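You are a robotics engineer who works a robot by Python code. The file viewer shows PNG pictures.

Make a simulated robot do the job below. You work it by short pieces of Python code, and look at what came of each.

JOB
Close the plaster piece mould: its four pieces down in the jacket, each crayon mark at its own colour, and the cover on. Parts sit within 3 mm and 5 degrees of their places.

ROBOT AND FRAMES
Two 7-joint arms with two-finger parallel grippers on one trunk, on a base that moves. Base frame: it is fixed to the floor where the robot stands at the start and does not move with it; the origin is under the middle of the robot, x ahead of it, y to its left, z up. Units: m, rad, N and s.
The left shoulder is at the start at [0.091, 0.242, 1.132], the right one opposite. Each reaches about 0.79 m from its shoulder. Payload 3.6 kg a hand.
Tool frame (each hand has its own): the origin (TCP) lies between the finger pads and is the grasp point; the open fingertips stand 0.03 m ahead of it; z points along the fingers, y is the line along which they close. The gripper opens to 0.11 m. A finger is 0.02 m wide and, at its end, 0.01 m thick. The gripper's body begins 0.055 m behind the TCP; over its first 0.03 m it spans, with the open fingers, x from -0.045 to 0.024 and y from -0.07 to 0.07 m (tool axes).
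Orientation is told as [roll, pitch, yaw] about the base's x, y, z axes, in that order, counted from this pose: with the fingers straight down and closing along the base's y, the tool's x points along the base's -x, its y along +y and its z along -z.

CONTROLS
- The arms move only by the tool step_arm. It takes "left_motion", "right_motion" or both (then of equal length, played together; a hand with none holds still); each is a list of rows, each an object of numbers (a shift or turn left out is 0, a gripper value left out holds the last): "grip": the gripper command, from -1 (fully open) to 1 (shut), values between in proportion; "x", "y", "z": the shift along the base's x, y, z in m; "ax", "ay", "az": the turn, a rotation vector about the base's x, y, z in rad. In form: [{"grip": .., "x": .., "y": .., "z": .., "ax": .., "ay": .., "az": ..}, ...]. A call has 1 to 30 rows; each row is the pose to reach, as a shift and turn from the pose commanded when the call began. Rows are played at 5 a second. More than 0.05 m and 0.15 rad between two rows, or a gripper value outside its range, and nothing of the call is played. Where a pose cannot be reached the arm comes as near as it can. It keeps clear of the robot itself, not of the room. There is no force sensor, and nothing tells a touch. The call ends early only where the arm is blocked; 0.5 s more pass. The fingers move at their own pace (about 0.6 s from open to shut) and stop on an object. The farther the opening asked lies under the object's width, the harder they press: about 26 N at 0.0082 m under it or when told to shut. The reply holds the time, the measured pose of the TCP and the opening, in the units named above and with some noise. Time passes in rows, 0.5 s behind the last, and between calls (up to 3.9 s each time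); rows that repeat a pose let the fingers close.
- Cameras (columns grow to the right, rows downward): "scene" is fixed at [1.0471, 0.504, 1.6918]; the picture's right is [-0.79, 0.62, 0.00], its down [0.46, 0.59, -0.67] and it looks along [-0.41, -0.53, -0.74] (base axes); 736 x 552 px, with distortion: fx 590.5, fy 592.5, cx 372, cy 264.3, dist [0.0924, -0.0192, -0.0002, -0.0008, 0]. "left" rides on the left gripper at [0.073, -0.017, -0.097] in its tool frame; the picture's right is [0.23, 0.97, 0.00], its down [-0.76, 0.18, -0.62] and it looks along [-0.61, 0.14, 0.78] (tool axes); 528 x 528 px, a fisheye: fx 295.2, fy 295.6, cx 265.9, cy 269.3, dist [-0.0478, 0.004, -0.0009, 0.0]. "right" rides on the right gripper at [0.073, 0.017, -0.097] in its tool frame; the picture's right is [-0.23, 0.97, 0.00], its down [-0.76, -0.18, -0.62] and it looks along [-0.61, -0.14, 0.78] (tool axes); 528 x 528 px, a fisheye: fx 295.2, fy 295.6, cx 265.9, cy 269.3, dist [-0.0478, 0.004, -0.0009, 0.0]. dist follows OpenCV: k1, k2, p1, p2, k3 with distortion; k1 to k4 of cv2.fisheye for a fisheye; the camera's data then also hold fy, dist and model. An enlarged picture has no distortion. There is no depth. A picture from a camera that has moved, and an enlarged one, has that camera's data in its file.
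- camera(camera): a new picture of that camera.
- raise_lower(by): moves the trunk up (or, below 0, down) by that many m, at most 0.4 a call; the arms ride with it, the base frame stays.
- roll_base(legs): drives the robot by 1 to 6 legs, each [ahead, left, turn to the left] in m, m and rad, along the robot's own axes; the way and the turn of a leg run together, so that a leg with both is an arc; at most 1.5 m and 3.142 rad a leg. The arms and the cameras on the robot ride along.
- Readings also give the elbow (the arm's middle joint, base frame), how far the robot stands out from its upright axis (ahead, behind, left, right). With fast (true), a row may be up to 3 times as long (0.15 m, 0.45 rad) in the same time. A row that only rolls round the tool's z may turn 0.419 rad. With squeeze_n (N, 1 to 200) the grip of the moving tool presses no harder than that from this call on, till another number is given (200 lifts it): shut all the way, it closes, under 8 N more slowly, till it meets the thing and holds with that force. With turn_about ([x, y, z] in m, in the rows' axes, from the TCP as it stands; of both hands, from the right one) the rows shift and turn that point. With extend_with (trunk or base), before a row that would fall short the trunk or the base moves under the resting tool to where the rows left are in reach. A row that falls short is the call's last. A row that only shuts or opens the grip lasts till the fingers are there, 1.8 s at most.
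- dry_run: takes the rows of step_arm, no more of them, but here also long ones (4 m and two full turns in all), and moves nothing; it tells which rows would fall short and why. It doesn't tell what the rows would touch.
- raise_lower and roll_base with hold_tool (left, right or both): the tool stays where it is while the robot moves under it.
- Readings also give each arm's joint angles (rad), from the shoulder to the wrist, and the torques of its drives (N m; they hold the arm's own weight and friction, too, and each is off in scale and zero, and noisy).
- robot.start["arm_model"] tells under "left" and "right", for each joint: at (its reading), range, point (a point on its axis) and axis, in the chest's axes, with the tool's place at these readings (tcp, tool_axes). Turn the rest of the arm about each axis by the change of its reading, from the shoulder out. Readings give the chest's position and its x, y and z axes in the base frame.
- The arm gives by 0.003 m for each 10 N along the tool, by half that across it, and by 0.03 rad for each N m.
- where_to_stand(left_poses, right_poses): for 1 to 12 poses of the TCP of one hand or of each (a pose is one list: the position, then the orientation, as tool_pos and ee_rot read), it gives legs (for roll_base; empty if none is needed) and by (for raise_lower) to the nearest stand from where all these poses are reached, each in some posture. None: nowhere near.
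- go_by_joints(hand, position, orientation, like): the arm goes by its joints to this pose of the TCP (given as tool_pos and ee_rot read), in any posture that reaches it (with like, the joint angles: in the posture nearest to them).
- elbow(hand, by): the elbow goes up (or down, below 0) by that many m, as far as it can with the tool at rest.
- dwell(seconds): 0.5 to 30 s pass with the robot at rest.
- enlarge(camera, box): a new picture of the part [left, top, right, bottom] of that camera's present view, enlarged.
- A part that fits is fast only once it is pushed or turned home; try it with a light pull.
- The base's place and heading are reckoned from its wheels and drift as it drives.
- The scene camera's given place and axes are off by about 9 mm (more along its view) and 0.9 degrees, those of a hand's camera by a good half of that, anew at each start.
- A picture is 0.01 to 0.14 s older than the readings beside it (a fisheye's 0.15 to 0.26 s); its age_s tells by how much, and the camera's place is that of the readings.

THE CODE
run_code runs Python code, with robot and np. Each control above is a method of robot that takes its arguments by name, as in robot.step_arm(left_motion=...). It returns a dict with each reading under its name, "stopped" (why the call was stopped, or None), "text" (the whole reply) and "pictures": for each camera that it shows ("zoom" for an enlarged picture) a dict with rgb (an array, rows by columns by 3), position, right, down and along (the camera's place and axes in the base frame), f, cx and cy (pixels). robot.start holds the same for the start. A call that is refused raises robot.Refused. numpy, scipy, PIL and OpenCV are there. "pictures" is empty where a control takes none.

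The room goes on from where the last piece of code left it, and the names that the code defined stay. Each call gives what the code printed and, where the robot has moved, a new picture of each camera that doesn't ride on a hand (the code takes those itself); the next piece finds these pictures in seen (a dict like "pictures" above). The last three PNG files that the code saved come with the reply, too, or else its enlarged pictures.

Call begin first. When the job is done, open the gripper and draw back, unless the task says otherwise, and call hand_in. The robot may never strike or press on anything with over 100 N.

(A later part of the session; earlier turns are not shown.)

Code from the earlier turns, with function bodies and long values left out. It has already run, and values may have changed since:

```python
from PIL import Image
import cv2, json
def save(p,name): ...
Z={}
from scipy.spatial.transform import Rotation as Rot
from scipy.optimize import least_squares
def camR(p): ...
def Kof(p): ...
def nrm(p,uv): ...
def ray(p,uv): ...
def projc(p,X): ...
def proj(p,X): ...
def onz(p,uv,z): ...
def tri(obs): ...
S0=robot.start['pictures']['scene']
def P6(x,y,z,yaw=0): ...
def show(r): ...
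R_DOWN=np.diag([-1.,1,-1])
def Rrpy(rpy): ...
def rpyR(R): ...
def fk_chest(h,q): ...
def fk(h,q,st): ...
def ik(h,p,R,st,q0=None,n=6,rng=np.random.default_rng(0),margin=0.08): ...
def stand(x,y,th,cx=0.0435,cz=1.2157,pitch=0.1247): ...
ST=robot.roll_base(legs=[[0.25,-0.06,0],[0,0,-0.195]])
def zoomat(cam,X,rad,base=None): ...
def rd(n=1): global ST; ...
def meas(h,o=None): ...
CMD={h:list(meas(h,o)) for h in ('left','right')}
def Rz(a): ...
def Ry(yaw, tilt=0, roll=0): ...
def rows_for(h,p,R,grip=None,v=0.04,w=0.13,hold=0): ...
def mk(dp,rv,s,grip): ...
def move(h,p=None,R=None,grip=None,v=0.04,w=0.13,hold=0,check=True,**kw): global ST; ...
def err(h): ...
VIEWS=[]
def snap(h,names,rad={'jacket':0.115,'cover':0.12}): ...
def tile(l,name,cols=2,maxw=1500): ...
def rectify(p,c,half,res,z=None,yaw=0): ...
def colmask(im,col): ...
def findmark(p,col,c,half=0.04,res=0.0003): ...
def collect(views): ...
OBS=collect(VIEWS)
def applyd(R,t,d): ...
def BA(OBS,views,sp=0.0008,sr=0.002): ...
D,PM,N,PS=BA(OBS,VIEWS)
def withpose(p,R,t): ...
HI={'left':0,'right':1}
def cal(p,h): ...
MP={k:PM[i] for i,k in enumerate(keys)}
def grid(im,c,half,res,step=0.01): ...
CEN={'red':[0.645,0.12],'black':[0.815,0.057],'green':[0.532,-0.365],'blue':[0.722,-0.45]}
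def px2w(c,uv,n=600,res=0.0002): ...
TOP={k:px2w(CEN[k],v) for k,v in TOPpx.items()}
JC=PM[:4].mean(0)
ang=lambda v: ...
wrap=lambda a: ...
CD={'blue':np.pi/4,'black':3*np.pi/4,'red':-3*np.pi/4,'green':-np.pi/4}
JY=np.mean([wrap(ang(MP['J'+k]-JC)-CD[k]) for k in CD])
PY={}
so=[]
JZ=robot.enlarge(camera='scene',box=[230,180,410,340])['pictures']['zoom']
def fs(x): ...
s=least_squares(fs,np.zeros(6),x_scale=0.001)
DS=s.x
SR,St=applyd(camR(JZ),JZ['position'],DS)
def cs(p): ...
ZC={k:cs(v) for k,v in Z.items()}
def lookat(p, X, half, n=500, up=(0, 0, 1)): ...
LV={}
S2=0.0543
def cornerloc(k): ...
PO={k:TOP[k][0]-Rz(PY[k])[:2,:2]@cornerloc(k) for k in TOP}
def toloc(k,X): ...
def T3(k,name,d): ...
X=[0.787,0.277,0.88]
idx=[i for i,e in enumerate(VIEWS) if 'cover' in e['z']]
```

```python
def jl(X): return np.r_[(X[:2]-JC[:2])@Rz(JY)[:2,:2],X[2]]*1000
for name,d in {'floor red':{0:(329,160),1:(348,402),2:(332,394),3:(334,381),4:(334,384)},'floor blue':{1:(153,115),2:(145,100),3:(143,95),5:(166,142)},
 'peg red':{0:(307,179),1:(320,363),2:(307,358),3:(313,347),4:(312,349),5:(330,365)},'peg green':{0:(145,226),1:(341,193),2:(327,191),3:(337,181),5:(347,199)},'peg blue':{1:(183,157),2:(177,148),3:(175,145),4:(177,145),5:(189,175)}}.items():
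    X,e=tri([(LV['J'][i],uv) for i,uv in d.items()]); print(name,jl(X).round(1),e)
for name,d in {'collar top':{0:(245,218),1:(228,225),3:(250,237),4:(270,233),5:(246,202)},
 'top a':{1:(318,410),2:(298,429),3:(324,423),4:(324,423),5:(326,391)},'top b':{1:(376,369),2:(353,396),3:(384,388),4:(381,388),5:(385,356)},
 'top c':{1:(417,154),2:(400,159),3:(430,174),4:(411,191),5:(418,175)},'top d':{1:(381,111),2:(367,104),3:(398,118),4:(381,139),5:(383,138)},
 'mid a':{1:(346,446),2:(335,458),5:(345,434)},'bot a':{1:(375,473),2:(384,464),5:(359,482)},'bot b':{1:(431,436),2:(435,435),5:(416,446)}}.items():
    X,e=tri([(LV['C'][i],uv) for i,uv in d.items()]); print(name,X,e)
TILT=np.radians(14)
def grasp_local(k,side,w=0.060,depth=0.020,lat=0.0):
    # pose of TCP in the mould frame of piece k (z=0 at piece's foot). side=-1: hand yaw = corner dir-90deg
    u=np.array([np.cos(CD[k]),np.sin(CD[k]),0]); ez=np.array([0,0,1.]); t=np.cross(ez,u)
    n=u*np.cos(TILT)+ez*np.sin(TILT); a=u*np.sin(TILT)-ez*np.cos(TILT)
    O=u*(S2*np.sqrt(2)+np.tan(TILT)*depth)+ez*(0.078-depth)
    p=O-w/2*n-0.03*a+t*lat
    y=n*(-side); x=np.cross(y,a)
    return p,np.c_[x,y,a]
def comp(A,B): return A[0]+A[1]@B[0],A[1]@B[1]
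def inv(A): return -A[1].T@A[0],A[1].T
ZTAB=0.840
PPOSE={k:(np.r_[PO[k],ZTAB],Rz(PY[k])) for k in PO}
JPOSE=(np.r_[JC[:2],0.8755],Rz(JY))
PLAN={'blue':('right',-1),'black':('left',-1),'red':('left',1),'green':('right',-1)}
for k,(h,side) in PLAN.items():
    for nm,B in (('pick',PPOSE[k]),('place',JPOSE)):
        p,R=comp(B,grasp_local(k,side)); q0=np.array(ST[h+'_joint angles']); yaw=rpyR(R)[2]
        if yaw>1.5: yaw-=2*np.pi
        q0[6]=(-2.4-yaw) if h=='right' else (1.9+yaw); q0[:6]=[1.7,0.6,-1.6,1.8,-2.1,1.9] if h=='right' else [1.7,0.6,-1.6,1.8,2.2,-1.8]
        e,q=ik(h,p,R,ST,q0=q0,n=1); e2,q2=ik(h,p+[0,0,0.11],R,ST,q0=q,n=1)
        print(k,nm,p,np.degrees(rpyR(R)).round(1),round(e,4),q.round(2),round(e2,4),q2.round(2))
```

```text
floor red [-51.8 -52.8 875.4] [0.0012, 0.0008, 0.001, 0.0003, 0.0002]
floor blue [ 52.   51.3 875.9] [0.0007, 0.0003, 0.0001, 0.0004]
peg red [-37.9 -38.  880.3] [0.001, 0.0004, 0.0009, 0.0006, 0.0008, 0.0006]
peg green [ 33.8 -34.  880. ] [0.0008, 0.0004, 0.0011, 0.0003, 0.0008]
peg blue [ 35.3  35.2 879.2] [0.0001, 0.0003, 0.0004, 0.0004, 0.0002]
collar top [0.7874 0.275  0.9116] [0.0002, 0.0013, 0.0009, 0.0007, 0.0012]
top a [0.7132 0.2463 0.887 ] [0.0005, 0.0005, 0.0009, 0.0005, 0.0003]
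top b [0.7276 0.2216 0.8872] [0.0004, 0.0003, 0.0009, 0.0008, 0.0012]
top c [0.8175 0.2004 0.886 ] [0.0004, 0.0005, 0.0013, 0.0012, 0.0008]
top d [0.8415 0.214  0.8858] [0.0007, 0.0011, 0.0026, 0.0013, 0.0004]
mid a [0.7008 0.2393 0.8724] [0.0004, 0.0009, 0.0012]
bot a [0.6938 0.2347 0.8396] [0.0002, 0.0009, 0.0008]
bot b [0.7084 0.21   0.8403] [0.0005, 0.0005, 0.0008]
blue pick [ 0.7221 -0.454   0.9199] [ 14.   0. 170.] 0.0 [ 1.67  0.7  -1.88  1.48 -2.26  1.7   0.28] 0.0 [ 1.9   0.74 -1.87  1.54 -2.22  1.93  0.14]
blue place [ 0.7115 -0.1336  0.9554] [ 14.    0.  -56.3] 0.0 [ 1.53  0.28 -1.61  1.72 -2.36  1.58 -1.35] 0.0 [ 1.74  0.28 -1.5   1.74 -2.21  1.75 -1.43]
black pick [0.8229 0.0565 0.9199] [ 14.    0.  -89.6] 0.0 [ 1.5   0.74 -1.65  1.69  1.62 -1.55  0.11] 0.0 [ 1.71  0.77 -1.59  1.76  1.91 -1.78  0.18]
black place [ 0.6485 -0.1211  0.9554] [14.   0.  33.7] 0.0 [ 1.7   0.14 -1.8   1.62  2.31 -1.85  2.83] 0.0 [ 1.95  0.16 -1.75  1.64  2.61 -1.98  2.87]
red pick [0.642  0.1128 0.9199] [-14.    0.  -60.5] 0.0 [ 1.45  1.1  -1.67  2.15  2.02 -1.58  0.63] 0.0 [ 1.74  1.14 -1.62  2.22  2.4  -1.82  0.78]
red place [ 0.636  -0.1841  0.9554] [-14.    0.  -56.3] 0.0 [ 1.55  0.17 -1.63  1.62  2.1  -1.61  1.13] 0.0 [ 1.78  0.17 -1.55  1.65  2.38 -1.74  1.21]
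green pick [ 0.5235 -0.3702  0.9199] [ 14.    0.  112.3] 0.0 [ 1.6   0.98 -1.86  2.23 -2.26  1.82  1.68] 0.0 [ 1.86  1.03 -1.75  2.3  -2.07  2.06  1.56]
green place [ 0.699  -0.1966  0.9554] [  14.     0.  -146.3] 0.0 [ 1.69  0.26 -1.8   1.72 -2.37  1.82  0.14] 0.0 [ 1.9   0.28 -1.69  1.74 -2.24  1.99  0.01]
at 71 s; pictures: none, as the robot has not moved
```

```python
from scipy.ndimage import map_coordinates
GEO={ # A side / B side: top outer, mid, bottom outer, top inner, bottom inner (mm)
'blue':[[(54.3,13.9),(59.9,9.8),(51.8,1.2),(18.3,9.2),(23.3,-2.7)],[(16.3,54.3),(12.1,59.9),(3.3,51.8),(9.5,17.6),(-1.7,22.6)]],
'green':[[(-10.3,-54.3),(-5.6,-59.9),(2.2,-51.8),(-7.3,-19.3),(4.4,-23.1)],[(54.3,13.5),(59.9,9.3),(51.8,0.7),(18.9,8.3),(22.6,-3.5)]],
'red':[[(-54.3,-5.5),(-59.9,-11.6),(-51.8,-17.1),(-20.2,1.6),(-19.7,-10.5)],[(-10.1,-54.3),(-5.5,-59.9),(2.1,-51.8),(-7.8,-19.2),(4.2,-22.9)]],
'black':[[(15.3,54.3),(11.3,59.9),(2.5,51.8),(8.8,18.2),(-2.6,23.0)],[(-54.3,-4.5),(-59.9,-11.1),(-51.8,-16.7),(-20.9,2.2),(-20.7,-10.2)]]}
UP=np.array([0,0,1.])
def rect_edges(c,u,L,W,z):
    t=np.array([-u[1],u[0]]); P=[np.r_[c+u*L/2*a+t*W/2*b,z] for a,b in ((1,1),(1,-1),(-1,-1),(-1,1))]
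    return [(P[i],P[(i+1)%4],[UP],'mark') for i in range(4)]
def piece_model(k):
    u=np.array([np.cos(CD[k]),np.sin(CD[k])]); sg=np.sign(u); E=[]
    Ct,Cm,Cb=[np.r_[sg*w,z]/1000 for w,z in ((54.3,78),(59.9,46),(51.8,0))]
    E+=rect_edges(u*(S2*np.sqrt(2)-0.0247),u,0.032,0.006,0.0781)
    cen=np.r_[sg*0.03,0.04]; NU=[];NL=[]
    def nr(a,b,c):
        n=np.cross(b-a,c-a); n/=np.linalg.norm(n); return n if n@(a-cen)>0 else -n
    for s in GEO[k]:
        t,m,b,ti,bi=[np.r_[p,z]/1000 for p,z in zip(s,(78,46,0,78,0))]
        nu=nr(Ct,t,m); nl=nr(Cb,b,m); npart=nr(t,ti,b); NU.append(nu); NL.append(nl)
        E+=[(Ct,t,[UP,nu],'top'),(t,ti,[UP,npart],'top'),(t,m,[nu,npart],'up'),(m,b,[nl,npart],'low'),(Cm,m,[nu,nl],'crease'),(b,Cb,[nl],'bot'),(b,bi,[npart],'bot')]
    E+=[(Ct,Cm,NU,'up'),(Cm,Cb,NL,'low')]
    return E
def jacket_model():
    E=[]; z=0.046
    for k in CD:
        u=np.array([np.cos(CD[k]),np.sin(CD[k])]); E+=rect_edges(u*0.0934,u,0.013,0.006,z+0.0001)
    for i in range(4):
        R=Rz(i*np.pi/2)
        E+=[(R@[0.0818,-0.0615,z],R@[0.0818,0.0615,z],[UP],'out'),(R@[0.0818,0.0615,z],R@[0.0615,0.0818,z],[UP],'out'),(R@[0.06,-0.06,z],R@[0.06,0.06,z],[UP],'in')]
    return E
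MOD={k:piece_model(k) for k in GEO}; MOD['jacket']=jacket_model()
def isfinger(c): return (c[...,1]>c[...,0]*1.25)&(c[...,2]>c[...,0]*1.12)&(c[...,1]-c[...,2]<0.27*c[...,1])&(c[...,1]>c[...,2]*0.93)
def samples(E,pose,p,kinds,step=0.002):
    t,R=pose; out=[]
    for a,b,ns,kd in E:
        if kd not in kinds: continue
        v=p['position']-(t+R@((a+b)/2)); v/=np.linalg.norm(v)
        dots=[(R@n)@v for n in ns]
        if max(dots)<0.12: continue
        if kd=='crease' and min(dots)>-0.03: continue
        if len(dots)==2 and 0<min(dots)<0.08: continue
        L=np.linalg.norm(b-a); n=max(2,int(L/(step*(0.6 if kd=='mark' else 1))))
        for s in np.linspace(0,1,n+2)[1:-1]: out.append((a+(b-a)*s,(b-a)/L))
    if not out: return np.zeros((0,3)),np.zeros((0,3))
    return np.array([o[0] for o in out]),np.array([o[1] for o in out])
def match(p,pose,X,T,rng,mask=None):
    t,R=pose; W=X@R.T+t; uv=proj(p,W); uv2=proj(p,W+0.0005*T@R.T); tg=uv2-uv; tg/=np.linalg.norm(tg,axis=1)[:,None]+1e-12; nn=np.c_[-tg[:,1],tg[:,0]]
    dist=np.linalg.norm(W-p['position'],axis=1); pxm=np.linalg.norm(proj(p,W+1e-4*camR(p)[:,0])-uv,axis=1).mean()/1e-4
    r=int(max(3,np.ceil(rng*pxm)))+3; s=np.arange(-r,r+0.01,0.5)
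    if 'sm' not in p: p['sm']=cv2.GaussianBlur(p['rgb'].astype(np.float32),(0,0),0.8)
    H,Wd=p['rgb'].shape[:2]; prof=0
    for o in (-1.5,0,1.5):
        Q=uv[:,None,:]+nn[:,None,:]*s[None,:,None]+o*tg[:,None,:]
        prof=prof+np.stack([map_coordinates(p['sm'][...,c],[Q[...,1],Q[...,0]],order=1,mode='nearest') for c in range(3)],-1)/3
    g=np.linalg.norm(prof[:,4:]-prof[:,:-4],axis=-1); ss=s[2:-2]
    gw=np.minimum(g,60)**0.5*g**0.15*np.exp(-0.5*(ss/(r*0.9))**2); pk=np.zeros_like(g,bool); pk[:,1:-1]=(g[:,1:-1]>=g[:,2:])&(g[:,1:-1]>g[:,:-2])
    j=np.argmax(gw*pk,1); j=np.clip(j,1,g.shape[1]-2); I=np.arange(len(j))
    a,b,c=g[I,j-1],g[I,j],g[I,j+1]; off=ss[j]+0.5*np.clip(0.5*(a-c)/(a-2*b+c-1e-9),-1,1)
    c1=prof[I,np.clip(j+2-7,0,len(s)-1)]; c2=prof[I,np.clip(j+2+7,0,len(s)-1)]
    ok=(b>9)&pk[I,j]&(uv[:,0]>4)&(uv[:,0]<Wd-5)&(uv[:,1]>4)&(uv[:,1]<H-5)&~isfinger(c1)&~isfinger(c2)&~isfinger(prof[:,len(s)//2])&(np.maximum(c1.min(1),c2.min(1))>85)&(((W-p['position'])@camR(p))[:,2]>0.01)
    if mask is not None: ok&=mask(W,p)
    return X[ok],(uv+nn*off[:,None])[ok],nn[ok],pxm
def fit(E,pose,cams,kinds=('mark','top','up','low','crease'),rngs=(0.004,0.002,0.001,0.0006),dof=(0,1,2,3,4,5),mask=None,pivot=None,prior=(0.01,0.1)):
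    dof=list(dof); piv=np.mean([e[0] for e in E if e[3]=='mark'],0) if pivot is None else pivot
    for rng in rngs:
        M=[]
        for p in cams:
            X,T=samples(E,pose,p,kinds)
            if len(X): M.append((p,)+match(p,pose,X,T,rng,mask))
        def upd(x):
            d=np.zeros(6); d[dof]=x; Rn=Rot.from_rotvec(d[3:]).as_matrix()@pose[1]; return pose[0]+pose[1]@piv+d[:3]-Rn@piv,Rn
        def f(x):
            t,R=upd(x); return np.concatenate([((proj(p,X@R.T+t)-q)*nn).sum(1)/pxm/(rng*0.25) for p,X,q,nn,pxm in M if len(X)]+[x/np.array([prior[0]]*3+[prior[1]]*3)[dof]])
        s=least_squares(f,np.zeros(len(dof)),loss='cauchy',x_scale=0.001); pose=upd(s.x)
    r=s.fun[:-len(dof)]*rng*0.25
    return pose,dict(n=len(r),inl=int((abs(r)<0.0003).sum()),med=round(float(np.median(abs(r))*1000),3))
def draw(p,items,scale=1):
    im=cv2.resize(p['rgb'],None,fx=scale,fy=scale,interpolation=cv2.INTER_CUBIC) if scale!=1 else p['rgb'].copy()
    for E,pose,kinds,col in items:
        X,T=samples(E,pose,p,kinds)
        if not len(X): continue
        for u in (proj(p,X@pose[1].T+pose[0])+0.5)*scale-0.5:
            if np.all(np.abs(u)<5000): cv2.circle(im,(int(round(u[0]*8)),int(round(u[1]*8))),8,col,-1,cv2.LINE_AA,3)
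    return im
ALLK=('mark','top','up','low','crease','bot'); JK=('mark','out','in')
def dpose(A,B):
    # A relative to B, in B's axes: mm, deg
    return np.r_[B[1].T@(A[0]-B[0])*1000,np.degrees(Rot.from_matrix(B[1].T@A[1]).as_rotvec())].round(2)
ims=[]
for k in GEO:
    cams=[VIEWS[o['i']]['cz'][k] for o in OBS if o['k']==k and o['src']=='z']+[ZC[k]]
    P,info=fit(MOD[k],PPOSE[k],cams,kinds=ALLK,rngs=(0.001,0.0006)); print(k,dpose(P,PPOSE[k]),info)
    for c in cams[:3]:
        P1,info=fit(MOD[k],P,[c],kinds=ALLK,rngs=(0.001,0.0006)); print('   ',dpose(P1,P),info)
    ims.append(draw(ZC[k],[(MOD[k],P,ALLK,(255,255,0))]))
tile(ims,'a.png')
cams=[VIEWS[i]['cz']['jacket'] for i in (5,6,7,10,18,19,20,27)]
P,info=fit(MOD['jacket'],JPOSE,cams,kinds=JK,rngs=(0.001,0.0006)); print(dpose(P,JPOSE),info)
Image.fromarray(draw(cs(JZ),[(MOD['jacket'],P,JK,(255,255,0))])).save('b.png')
```

```text
blue [-0.04 -0.05 -0.04  0.04  0.04  0.1 ] {'n': 1764, 'inl': 1728, 'med': 0.083}
    [ 0.06  0.29 -0.79 -0.28 -0.15  0.06] {'n': 228, 'inl': 226, 'med': 0.022}
    [ 0.06  0.33 -0.67 -0.28 -0.18  0.03] {'n': 187, 'inl': 186, 'med': 0.031}
    [-0.03  0.46 -0.98 -0.41 -0.11  0.07] {'n': 203, 'inl': 202, 'med': 0.037}
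green [ 0.27  0.17 -0.    0.09 -0.57  0.05] {'n': 1129, 'inl': 975, 'med': 0.078}
    [-1.12 -0.24  0.8  -0.28  0.81 -0.21] {'n': 136, 'inl': 133, 'med': 0.022}
    [-1.17 -0.2   0.96 -0.3   0.78 -0.24] {'n': 136, 'inl': 133, 'med': 0.021}
    [ 1.64 -0.53 -1.71  0.11  0.6  -0.16] {'n': 130, 'inl': 130, 'med': 0.026}
red [ 0.14  0.15  0.21 -0.04  0.13 -0.05] {'n': 1304, 'inl': 1200, 'med': 0.111}
    [ 0.38 -0.87 -0.7  -0.62 -0.22  0.05] {'n': 123, 'inl': 117, 'med': 0.06}
    [-1.6  -0.76 -1.92 -0.54  0.59  0.05] {'n': 187, 'inl': 156, 'med': 0.09}
    [-0.34 -0.28 -0.65 -0.15 -0.03  0.13] {'n': 155, 'inl': 148, 'med': 0.054}
black [-0.25 -0.17  0.   -0.03  0.1  -0.08] {'n': 1914, 'inl': 1835, 'med': 0.074}
    [-0.08  0.15 -0.05  0.05 -0.02  0.01] {'n': 181, 'inl': 180, 'med': 0.027}
    [ 0.04  0.02  0.26  0.01 -0.01 -0.02] {'n': 197, 'inl': 193, 'med': 0.031}
    [ 0.14 -0.09  0.17 -0.02 -0.12 -0.05] {'n': 212, 'inl': 208, 'med': 0.038}
[-0.05  0.07 -0.34 -0.18  0.1  -0.01] {'n': 5096, 'inl': 3837, 'med': 0.164}
at 71 s; pictures: a.png, b.png
```

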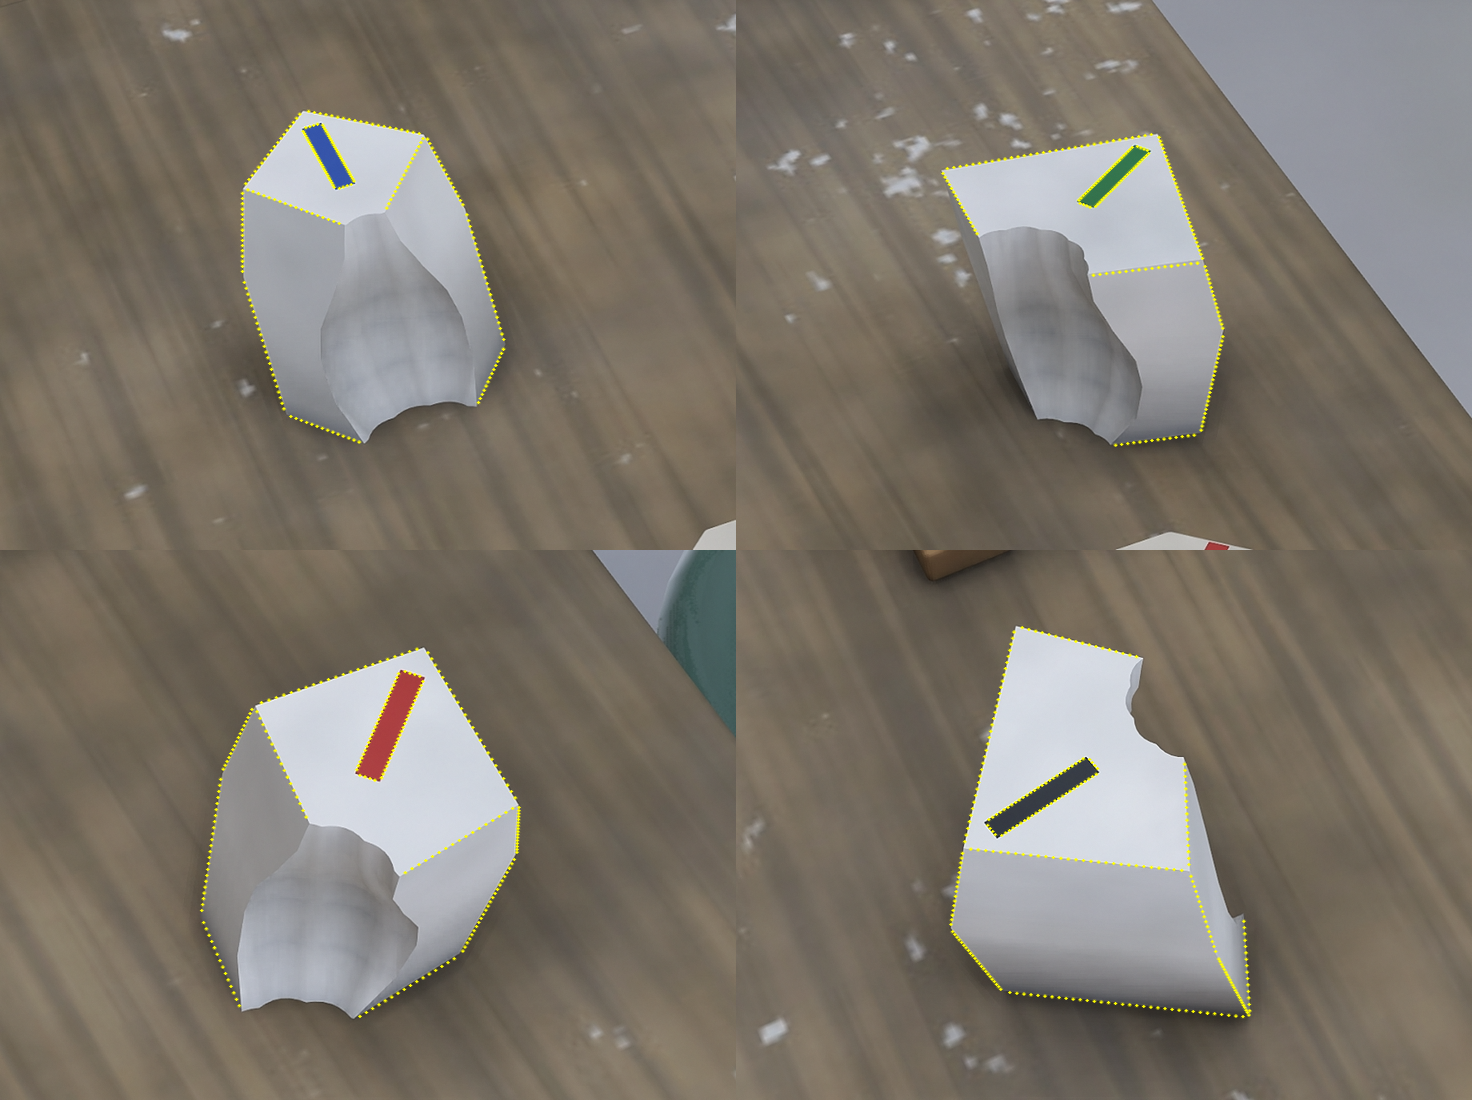

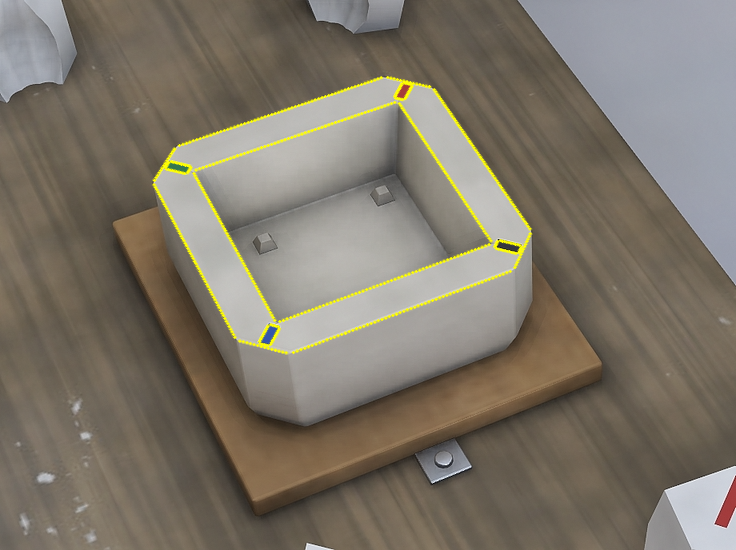

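```python
def G(w): return 1-2*w/0.11
MOUNT={}
for h in ('left','right'):
    l_=[]
    for e in VIEWS:
        if e['h']==h:
            T=meas(h,[e['st']]); l_.append(comp(inv(T),(np.array(e['base']['position']),camR(e['base']))))
    t=np.mean([x[0] for x in l_],0); R=Rot.from_matrix([x[1] for x in l_]).mean().as_matrix(); print(h,t,np.std([x[0] for x in l_],0))
    R2,t2=applyd(R,t,D[HI[h]]); MOUNT[h]=(t2,R2)
def campose(p): return np.array(p['position']),camR(p)
def toolcam(p,h):  # picture with its pose given in the tool frame
    return withpose(p,MOUNT[h][1],MOUNT[h][0])
def look(h,X,rad):
    b=robot.camera(camera=h)['pictures'][h]; z=zoomat(h,np.array(X),rad,cal(b,h)); return cal(b,h),cal(z,h)
def toolof(p,h): return comp(campose(p),inv(MOUNT[h]))
def pcen(k,P,z=0.06): return P[0]+P[1]@np.r_[0.045*np.cos(CD[k]),0.045*np.sin(CD[k]),z]
k='blue'; h,side=PLAN[k]; GL=grasp_local(k,side,w=0.059); GP=comp(PPOSE[k],GL)
print(move(h,[0.72,-0.44,1.05],Ry(-1.8),grip=G(0.084)))
print(move(h,GP[0]-GP[1][:,2]*0.06+[0,0,0.04],GP[1]))
print(move(h,GP[0]-GP[1][:,2]*0.06,GP[1],v=0.015,hold=2),err(h),ST[h+'_width'])
b,z=look(h,pcen(k,PPOSE[k]),0.06)
P,info=fit(MOD[k],PPOSE[k],[z],kinds=ALLK); print(dpose(P,PPOSE[k]),info)
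T=toolof(z,h); print('tool vs wanted',dpose(T,comp(P,GL)))
tile([b['rgb'],draw(z,[(MOD[k],P,ALLK,(255,255,0))])],'a.png')
def szoom(X,rad): return cs(zoomat('scene',np.array(X),rad,cs(S0)))
save(szoom(pcen(k,PPOSE[k],0.1),0.1),'b.png')
```

```text
left [ 0.0728 -0.0169 -0.0976] [0.0007 0.0008 0.0009]
right [ 0.0731  0.0169 -0.097 ] [0.0007 0.0008 0.0006]
True
True
True (array([ 1.1441, -0.3254,  0.0101]), array([ 0.0015,  0.0008, -0.0017])) 0.084
[-1.26 -0.04 -0.4   0.21  0.37  0.2 ] {'n': 219, 'inl': 216, 'med': 0.03}
tool vs wanted [ -0.24   0.42 -60.04  -0.07  -0.42   0.21]
at 77 s; pictures: scene, a.png, b.png
```

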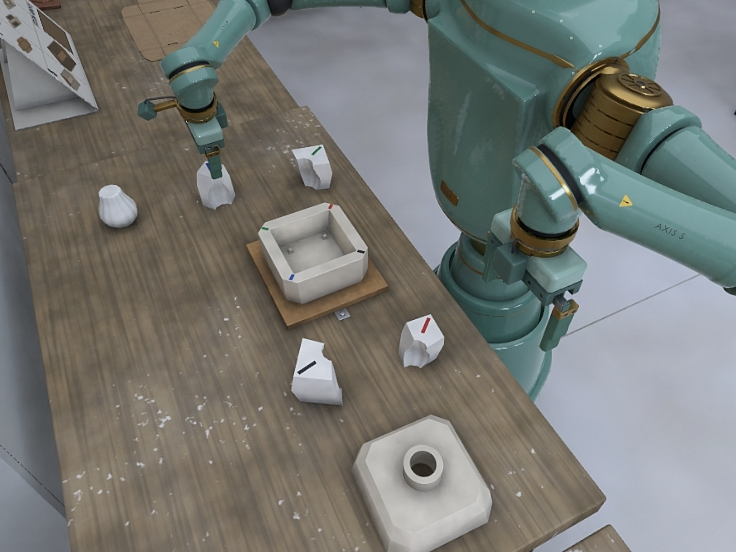

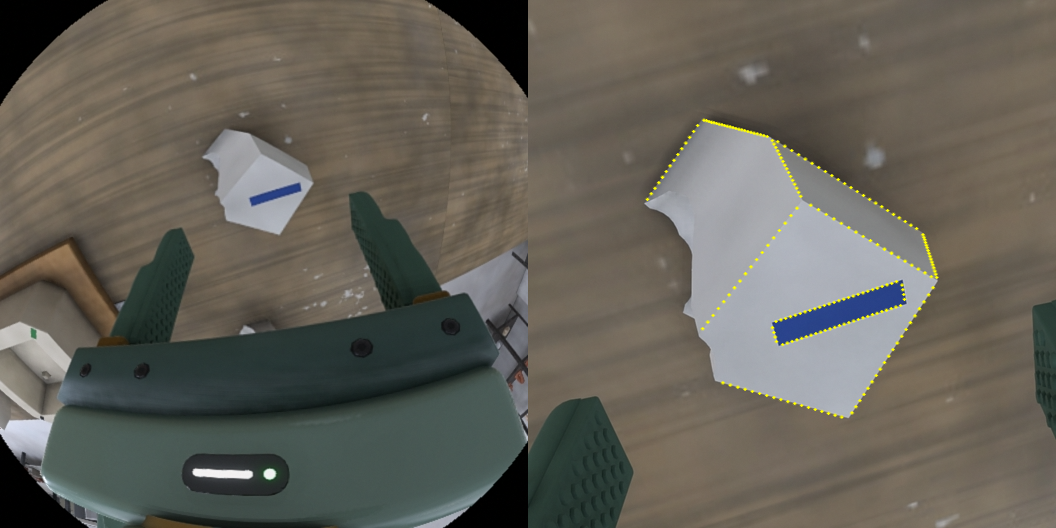

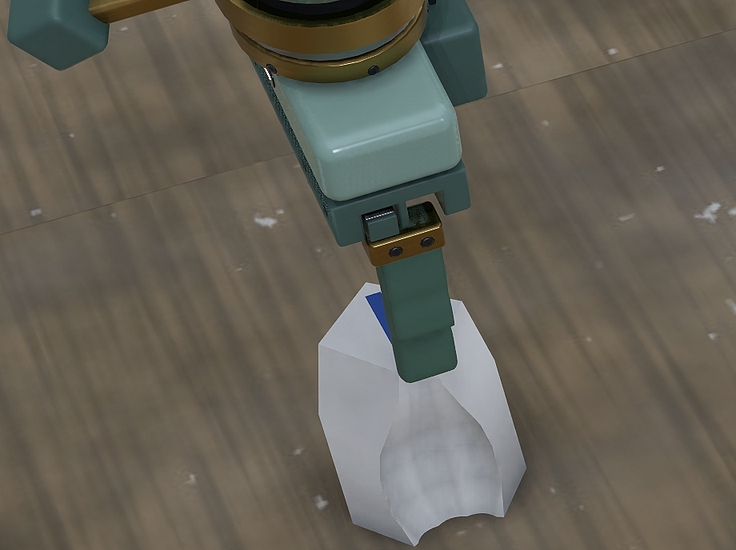

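```python
print(move(h,GP[0],GP[1],v=0.01,hold=2),err(h),ST[h+'_width'])
b,z=look(h,pcen(k,PPOSE[k]),0.065)
P,info=fit(MOD[k],PPOSE[k],[z],kinds=ALLK); print(dpose(P,PPOSE[k]),info)
T=toolof(z,h); print('tool vs wanted',dpose(T,comp(P,GL)))
def finger_model(w):
    E=[]
    for s in (-1,1):
        c=[np.array([x,s*w/2,zz]) for x,zz in ((0.01,-0.03),(0.01,0.03),(-0.01,0.03),(-0.01,-0.03))]
        for i in range(3): E.append((c[i],c[i+1],[np.array([0,0,-1.])],'f'))
    return E
tile([b['rgb'],draw(z,[(MOD[k],P,ALLK,(255,255,0)),(finger_model(ST[h+'_width']),T,('f',),(255,0,255))])],'a.png')
save(szoom(pcen(k,PPOSE[k],0.07),0.08),'b.png')
```

```text
True (array([ 0.6552, -0.929 , -0.4722]), array([ 0.0015,  0.0008, -0.0017])) 0.084
[14.99 -9.12  1.27 -6.87 -7.05  4.69] {'n': 33, 'inl': 17, 'med': 0.271}
tool vs wanted [-0.36 -3.64  0.85  0.29  8.38  7.04]
at 79 s; pictures: scene, a.png, b.png
```

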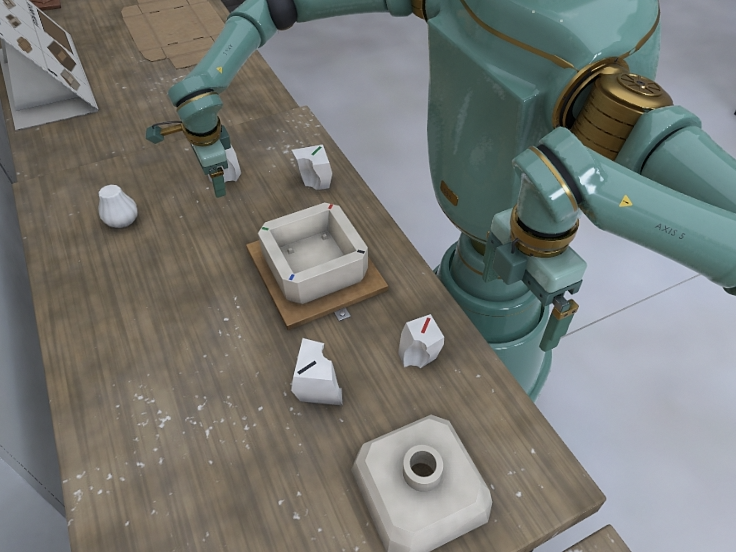

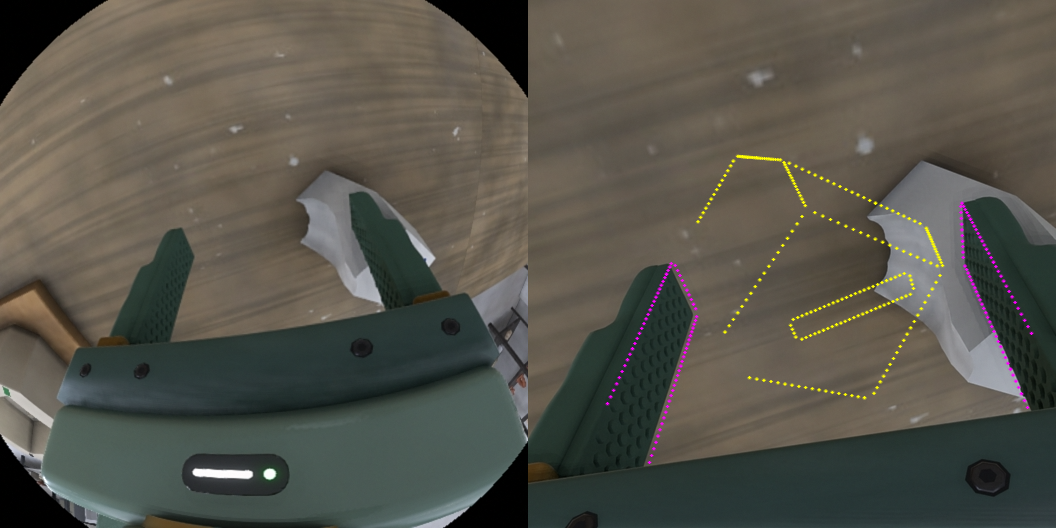

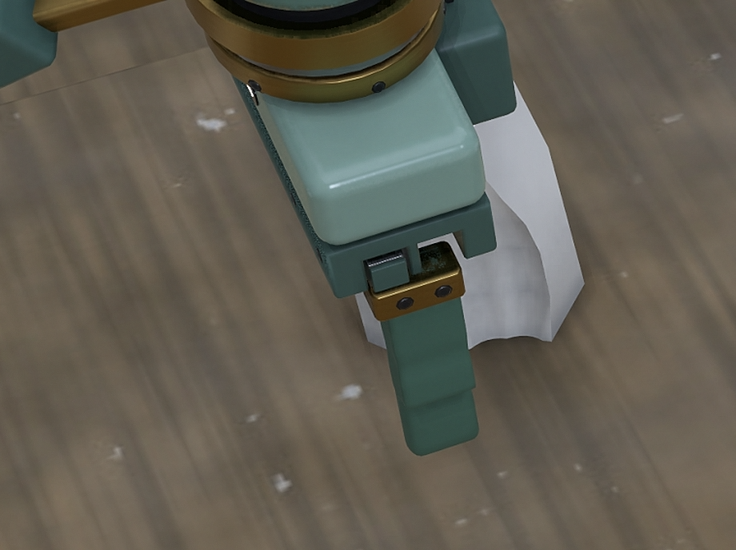

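```python
sz=szoom([0.71,-0.50,0.88],0.1)
b,z2=look(h,[0.715,-0.515,0.89],0.075)
tile([z2['rgb']],'a.png',1); save(sz,'b.png')
print(onz(z,[(868-528,217),(922-528,160)],0.84), onz(b,[(299,199),(303,244),(327,171)],0.84))
print([ (PPOSE[k][0]+PPOSE[k][1]@np.r_[np.array(x)/1000,0]) for x in (GEO[k][0][4],GEO[k][1][4],GEO[k][1][2])])
print(ST['text'])
```

```text
[[ 0.6992 -0.4875  0.84  ]
 [ 0.7104 -0.5143  0.84  ]] [[ 0.6992 -0.4892  0.84  ]
 [ 0.6634 -0.4794  0.84  ]
 [ 0.7096 -0.5149  0.84  ]]
[array([ 0.7094, -0.4204,  0.84  ]), array([ 0.7444, -0.4268,  0.84  ]), array([ 0.757 , -0.4536,  0.84  ])]
time_s: 79.3
left_tool_pos: [0.6205, 0.2508, 1.12]
left_ee_rot: [0.0, -0.001, -0.193]
left_width: 0.1099
left_joint angles: [1.93, 1.58, -1.424, 2.346, 2.707, -2.334, 1.669]
left_joint torques: [4.28, -3.48, 6.04, -1.22, 0.27, 0.15, 0.03]
left_elbow: [0.4487, 0.466, 1.2281]
right_tool_pos: [0.7227, -0.4554, 0.9195]
right_ee_rot: [0.243, -0.001, 2.966]
right_width: 0.084
right_joint angles: [1.436, 0.726, -1.531, 1.477, -2.559, 1.937, 0.124]
right_joint torques: [15.16, 2.13, 7.25, 0.38, -0.24, 0.1, 0.02]
right_elbow: [0.4744, -0.5345, 1.1494]
right joints allow a turn about the tool's z of: [2.967, -3.316]
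trunk travel left (down, up): [-0.329, 0.434]
robot x, y, heading: [0.2539, -0.06, -0.188]
stands out: [0.636, 0.295, 0.62, 0.494]
chest position: [0.2971, -0.0683, 1.2179]
chest axes: [[0.9738, -0.1917, -0.1221], [0.1931, 0.9812, -0.0001], [0.1198, -0.0235, 0.9925]]
at 79 s; pictures: a.png, b.png
```

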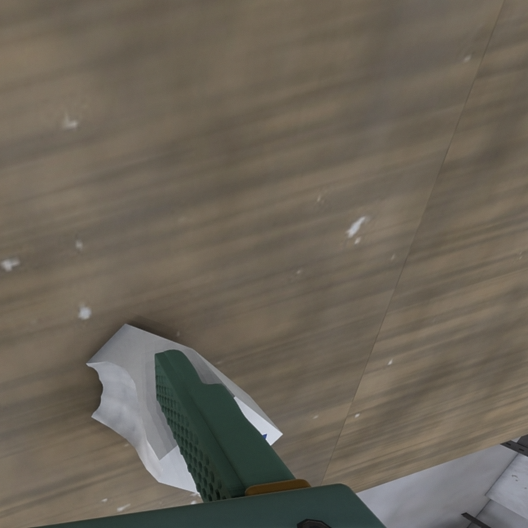

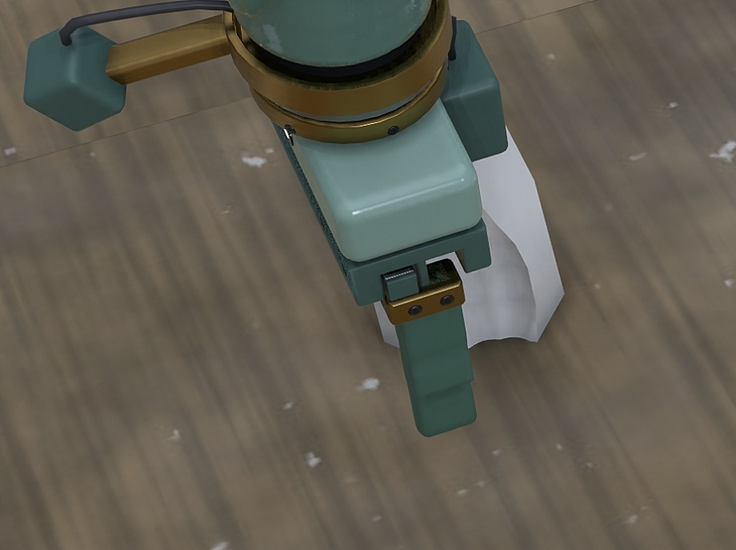

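```python
def from2(k,loc,wor):
    loc=np.array(loc)/1000; wor=np.array(wor); a=ang(wor[1]-wor[0])-ang(loc[1]-loc[0]); R=Rz(a)
    return np.r_[wor.mean(0)-R[:2,:2]@loc.mean(0),ZTAB],R
P0=from2(k,[GEO[k][0][4],GEO[k][1][4]],[(0.6634,-0.4794),(0.6992,-0.4885)])
P,info=fit(MOD[k],P0,[z,z2,sz],kinds=ALLK,dof=(0,1,5)); print(dpose(P,PPOSE[k]),info,P[0],np.degrees(rpyR(P[1]@R_DOWN)))
T=toolof(z2,h)
for x in (-0.01,0.01):
    for y in (0.042,0.052):
        for zz in (0.03,0.01):
            X=T[0]+T[1]@[x,y,zz]; print(x,y,zz,(P[1].T@(X-P[0])*1000).round(1))
tile([draw(z,[(MOD[k],P,ALLK,(255,255,0))]),draw(sz,[(MOD[k],P,ALLK,(255,255,0))])],'a.png')
```

```text
[71.32 23.31  0.    0.    0.   -3.31] {'n': 180, 'inl': 111, 'med': 0.117} [ 0.685  -0.4693  0.84  ] [   0.        0.     -148.2674]
-0.01 0.042 0.03 [ 0.5 35.6 59.2]
-0.01 0.042 0.01 [-2.7 32.  78.6]
-0.01 0.052 0.03 [ 7.  42.8 61.6]
-0.01 0.052 0.01 [ 3.8 39.2 81. ]
0.01 0.042 0.03 [-14.4  48.9  59.2]
0.01 0.042 0.01 [-17.6  45.3  78.6]
0.01 0.052 0.03 [-7.9 56.1 61.5]
0.01 0.052 0.01 [-11.1  52.6  81. ]
at 79 s; pictures: a.png
```

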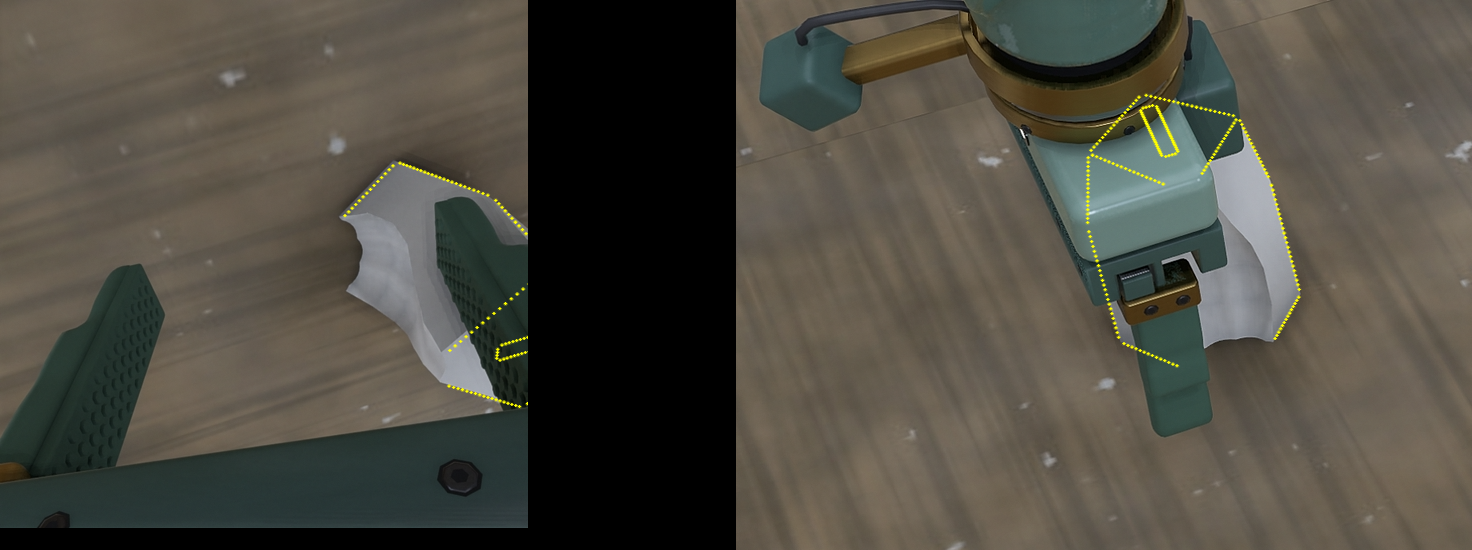

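```python
print(move(h,GP[0]-GP[1][:,2]*0.075,GP[1],v=0.015))
PPOSE[k]=P; GP=comp(P,GL)
print(move(h,GP[0]-GP[1][:,2]*0.07,GP[1],v=0.02,hold=2),err(h))
def check_pick(k,h,GL,rngs=(0.004,0.002,0.001,0.0006)):
    b,z=look(h,pcen(k,PPOSE[k]),0.065)
    P,info=fit(MOD[k],PPOSE[k],[z],kinds=ALLK,rngs=rngs); print('piece vs known',dpose(P,PPOSE[k]),info)
    T=toolof(z,h); print('tool vs wanted',dpose(T,comp(P,GL)))
    tile([b['rgb'],draw(z,[(MOD[k],P,ALLK,(255,255,0)),(finger_model(ST[h+'_width']),T,('f',),(255,0,255))])],'a.png')
    return P,T,info
P,T,info=check_pick(k,h,GL)
```

```text
True
True (array([0.4717, 0.5905, 0.8071]), array([ 0.0016, -0.0035, -0.001 ]))
piece vs known [-0.3   0.06  0.55  0.13  0.18 -0.24] {'n': 226, 'inl': 224, 'med': 0.03}
tool vs wanted [ -1.05   0.85 -71.06   0.04  -0.04  -0.19]
at 82 s; pictures: scene, a.png
```

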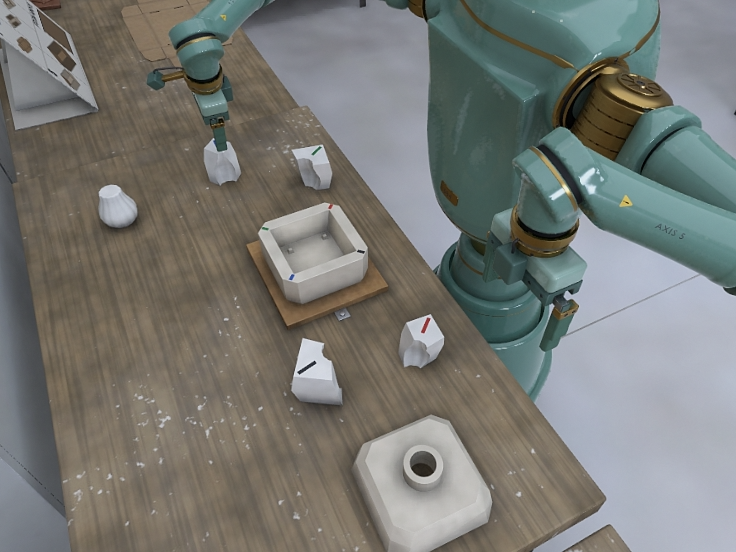

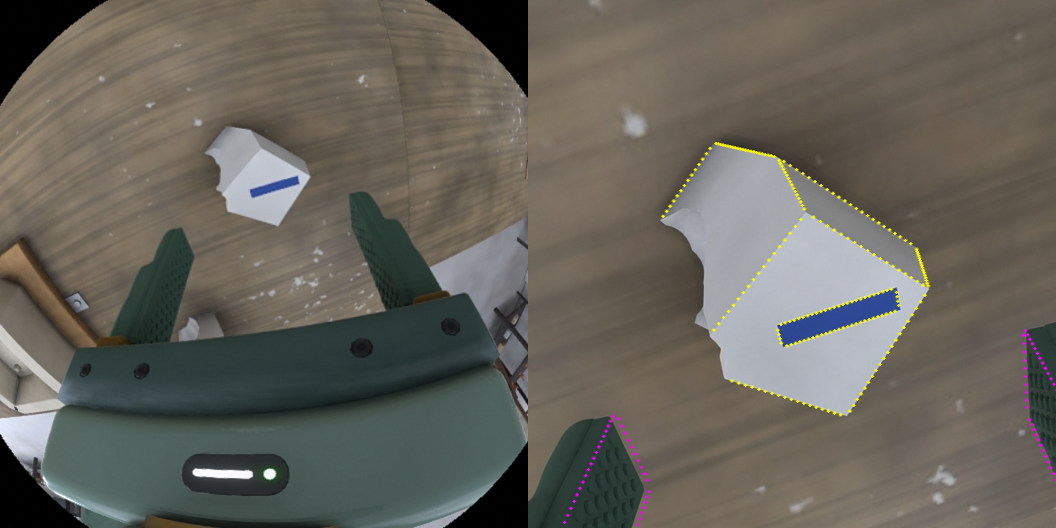

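```python
def descend(k,h,GL,backs=(0.04,0.02,0.0)):
    GP=comp(PPOSE[k],GL); corr=np.zeros(3)
    P,T,info=check_pick(k,h,GL)
    for bk in backs:
        if info['inl']<0.7*info['n'] or info['inl']<70 or np.abs(dpose(P,PPOSE[k])[:3]).max()>4: print('MISMATCH'); return False
        W=comp(P,GL); want=W[0]-W[1][:,2]*bk
        if not move(h,CMD[h][0]+(want-T[0]),GP[1],v=0.01,hold=1): return False
        P,T,info=check_pick(k,h,GL)
    return True
print(descend(k,h,GL))
save(szoom(pcen(k,PPOSE[k],0.07),0.08),'b.png')
```

```text
piece vs known [-0.3   0.06  0.55  0.13  0.18 -0.24] {'n': 226, 'inl': 224, 'med': 0.031}
tool vs wanted [ -1.04   0.85 -71.07   0.04  -0.05  -0.19]
piece vs known [-0.36  1.61 -3.75  0.21  0.36 -0.18] {'n': 226, 'inl': 224, 'med': 0.033}
tool vs wanted [  0.11   0.04 -43.52  -0.02  -0.24  -0.22]
piece vs known [-1.3  -1.02 -2.3   0.25  0.36 -0.21] {'n': 210, 'inl': 208, 'med': 0.036}
tool vs wanted [  0.46  -0.93 -17.56  -0.05  -0.31  -0.19]
piece vs known [-0.42  0.09 -3.21  0.39  0.32 -0.08] {'n': 214, 'inl': 212, 'med': 0.037}
tool vs wanted [-0.53 -0.75 -0.47 -0.03 -0.31 -0.23]
True
at 85 s; pictures: scene, a.png, b.png
```

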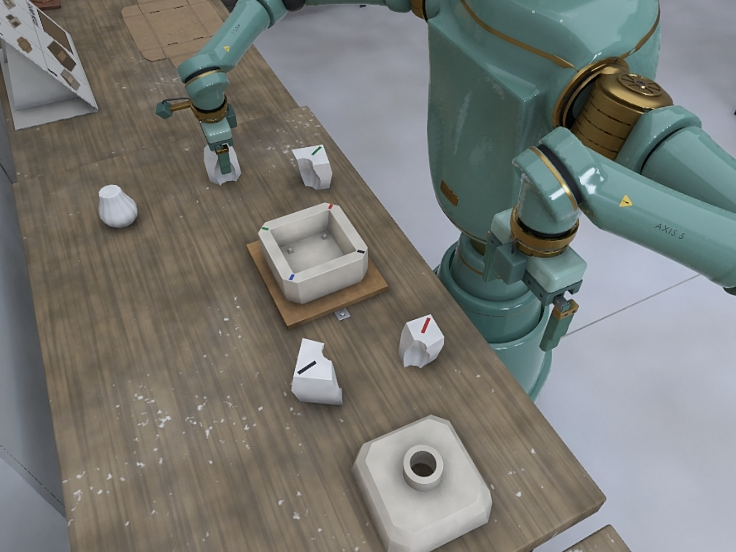

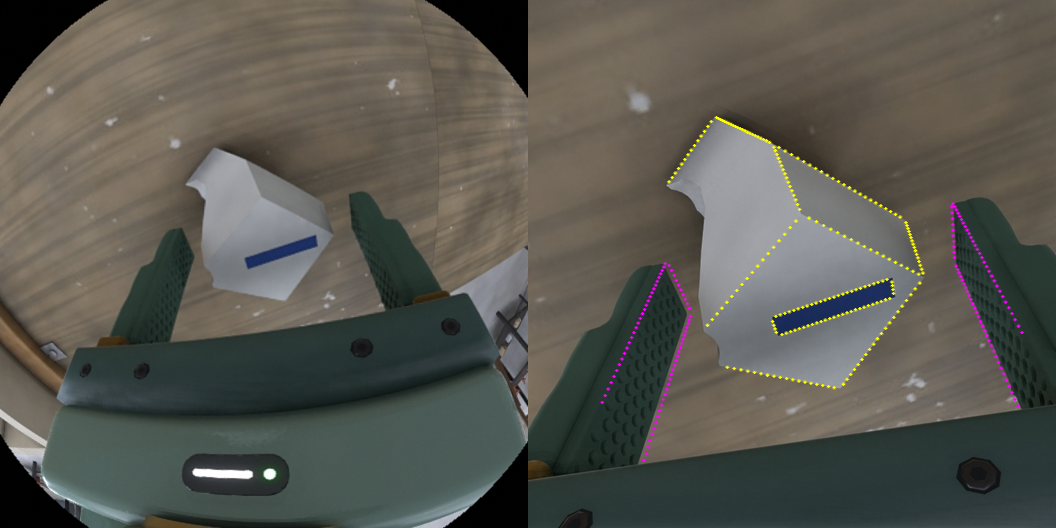

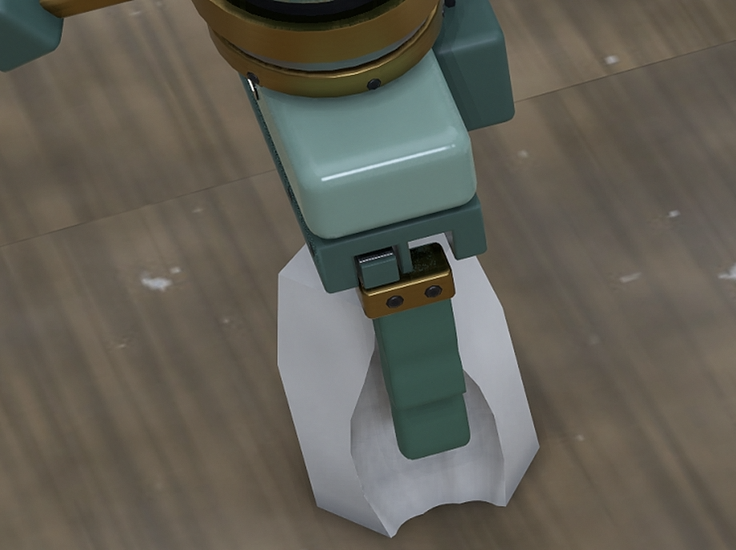

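```python
def grip(h,ws,hold=2,**kw):
    global ST
    rows=[{'grip':float(G(w))} for w in ws]; rows+=[rows[-1]]*hold
    ST=robot.step_arm(**{h+'_motion':rows},**kw); return ST[h+'_width']
rd(1); P,T,info=check_pick(k,h,GL)
print(grip(h,[0.074,0.066,0.061,0.057,0.053,0.049,0.04,0.0]),err(h))
def inhand(k,h,H0,rngs=(0.003,0.0015,0.0008,0.0005),name='a.png',kinds=ALLK):
    b=robot.camera(camera=h)['pictures'][h]; bt=toolcam(b,h)
    z=toolcam(zoomat(h,pcen(k,H0),0.062,bt),h)
    H,info=fit(MOD[k],H0,[z],kinds=kinds,rngs=rngs)
    if name: tile([b['rgb'],draw(z,[(MOD[k],H,kinds,(255,255,0))])],name)
    return H,info
H0=inv(GL); H,info=inhand(k,h,H0); print('grasp vs plan',dpose(inv(H),GL),info)
```

```text
piece vs known [-0.17 -0.43 -1.3   0.33  0.27 -0.11] {'n': 213, 'inl': 211, 'med': 0.039}
tool vs wanted [-0.28 -1.07  1.33 -0.03 -0.23 -0.23]
0.0571 (array([0.1795, 2.5295, 0.7182]), array([ 0.0001, -0.0011, -0.001 ]))
grasp vs plan [ 0.03  0.76  2.27 -0.05 -0.57  0.74] {'n': 179, 'inl': 179, 'med': 0.031}
at 88 s; pictures: scene, a.png
```

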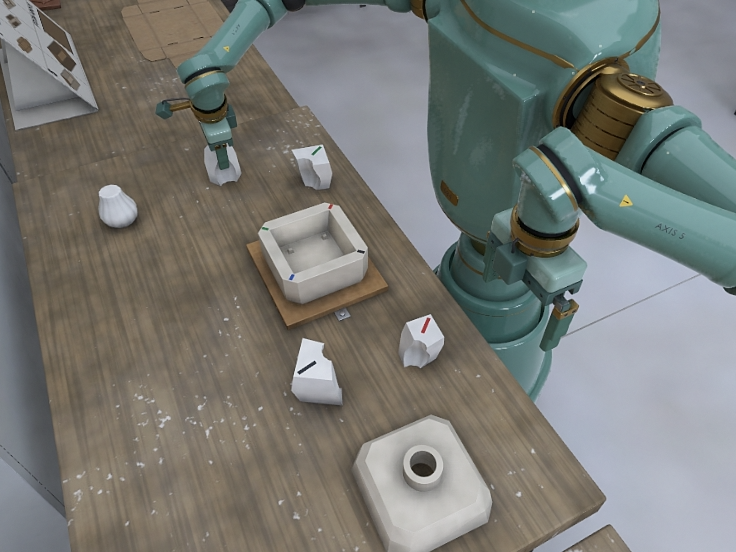

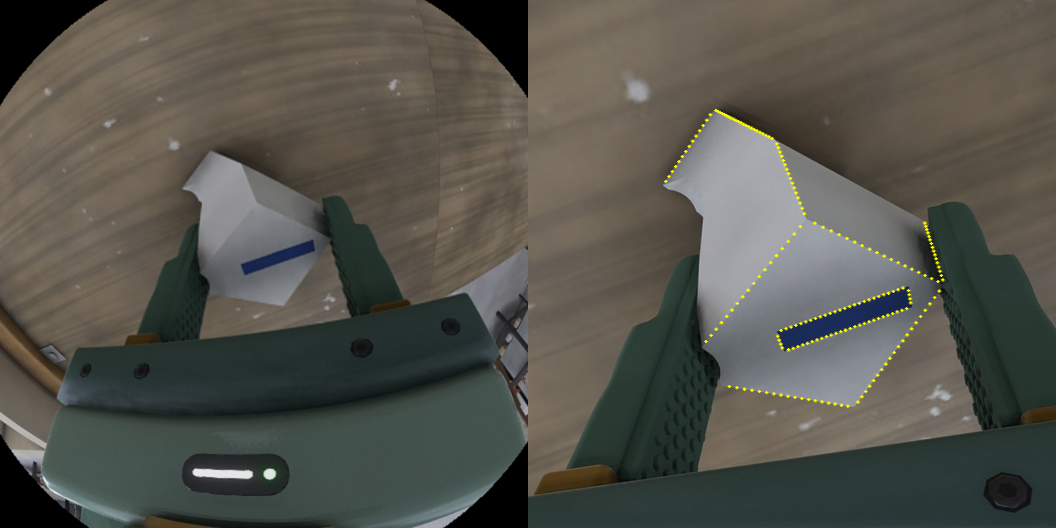

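```python
print(move(h,CMD[h][0]+[0,0,0.02],v=0.007,hold=2))
H1,info=inhand(k,h,H,name=None); print('slip',dpose(inv(H1),inv(H)),info)
assert info['inl']>100 and abs(dpose(inv(H1),inv(H))).max()<3
print(move(h,CMD[h][0]+[0,0,0.10],v=0.02))
def above(dz,inward=0.0,k=None):
    u=np.array([np.cos(CD[k]),np.sin(CD[k]),0]); return comp(JPOSE,(np.array([0,0,dz])-u*inward,np.eye(3)))
TP=comp(above(0.08,0.004,k),inv(H1))
print(move(h,TP[0],TP[1],v=0.025,w=0.1,hold=3),err(h),ST[h+'_joint angles'])
H2,info=inhand(k,h,H1); print('slip',dpose(inv(H2),inv(H1)),info)
save(szoom(JC+[0,0,0.03],0.11),'b.png')
```

```text
True
slip [ 0.03  0.02 -0.01 -0.05 -0.   -0.04] {'n': 176, 'inl': 173, 'med': 0.032}
True
True (array([-0.1533,  0.2083,  1.537 ]), array([-0.0003, -0.0001,  0.0004])) [1.735, 0.286, -1.595, 1.773, -2.197, 1.637, -1.326]
slip [-0.06  0.06  0.08  0.08  0.04  0.03] {'n': 187, 'inl': 183, 'med': 0.033}
at 96 s; pictures: scene, a.png, b.png
```

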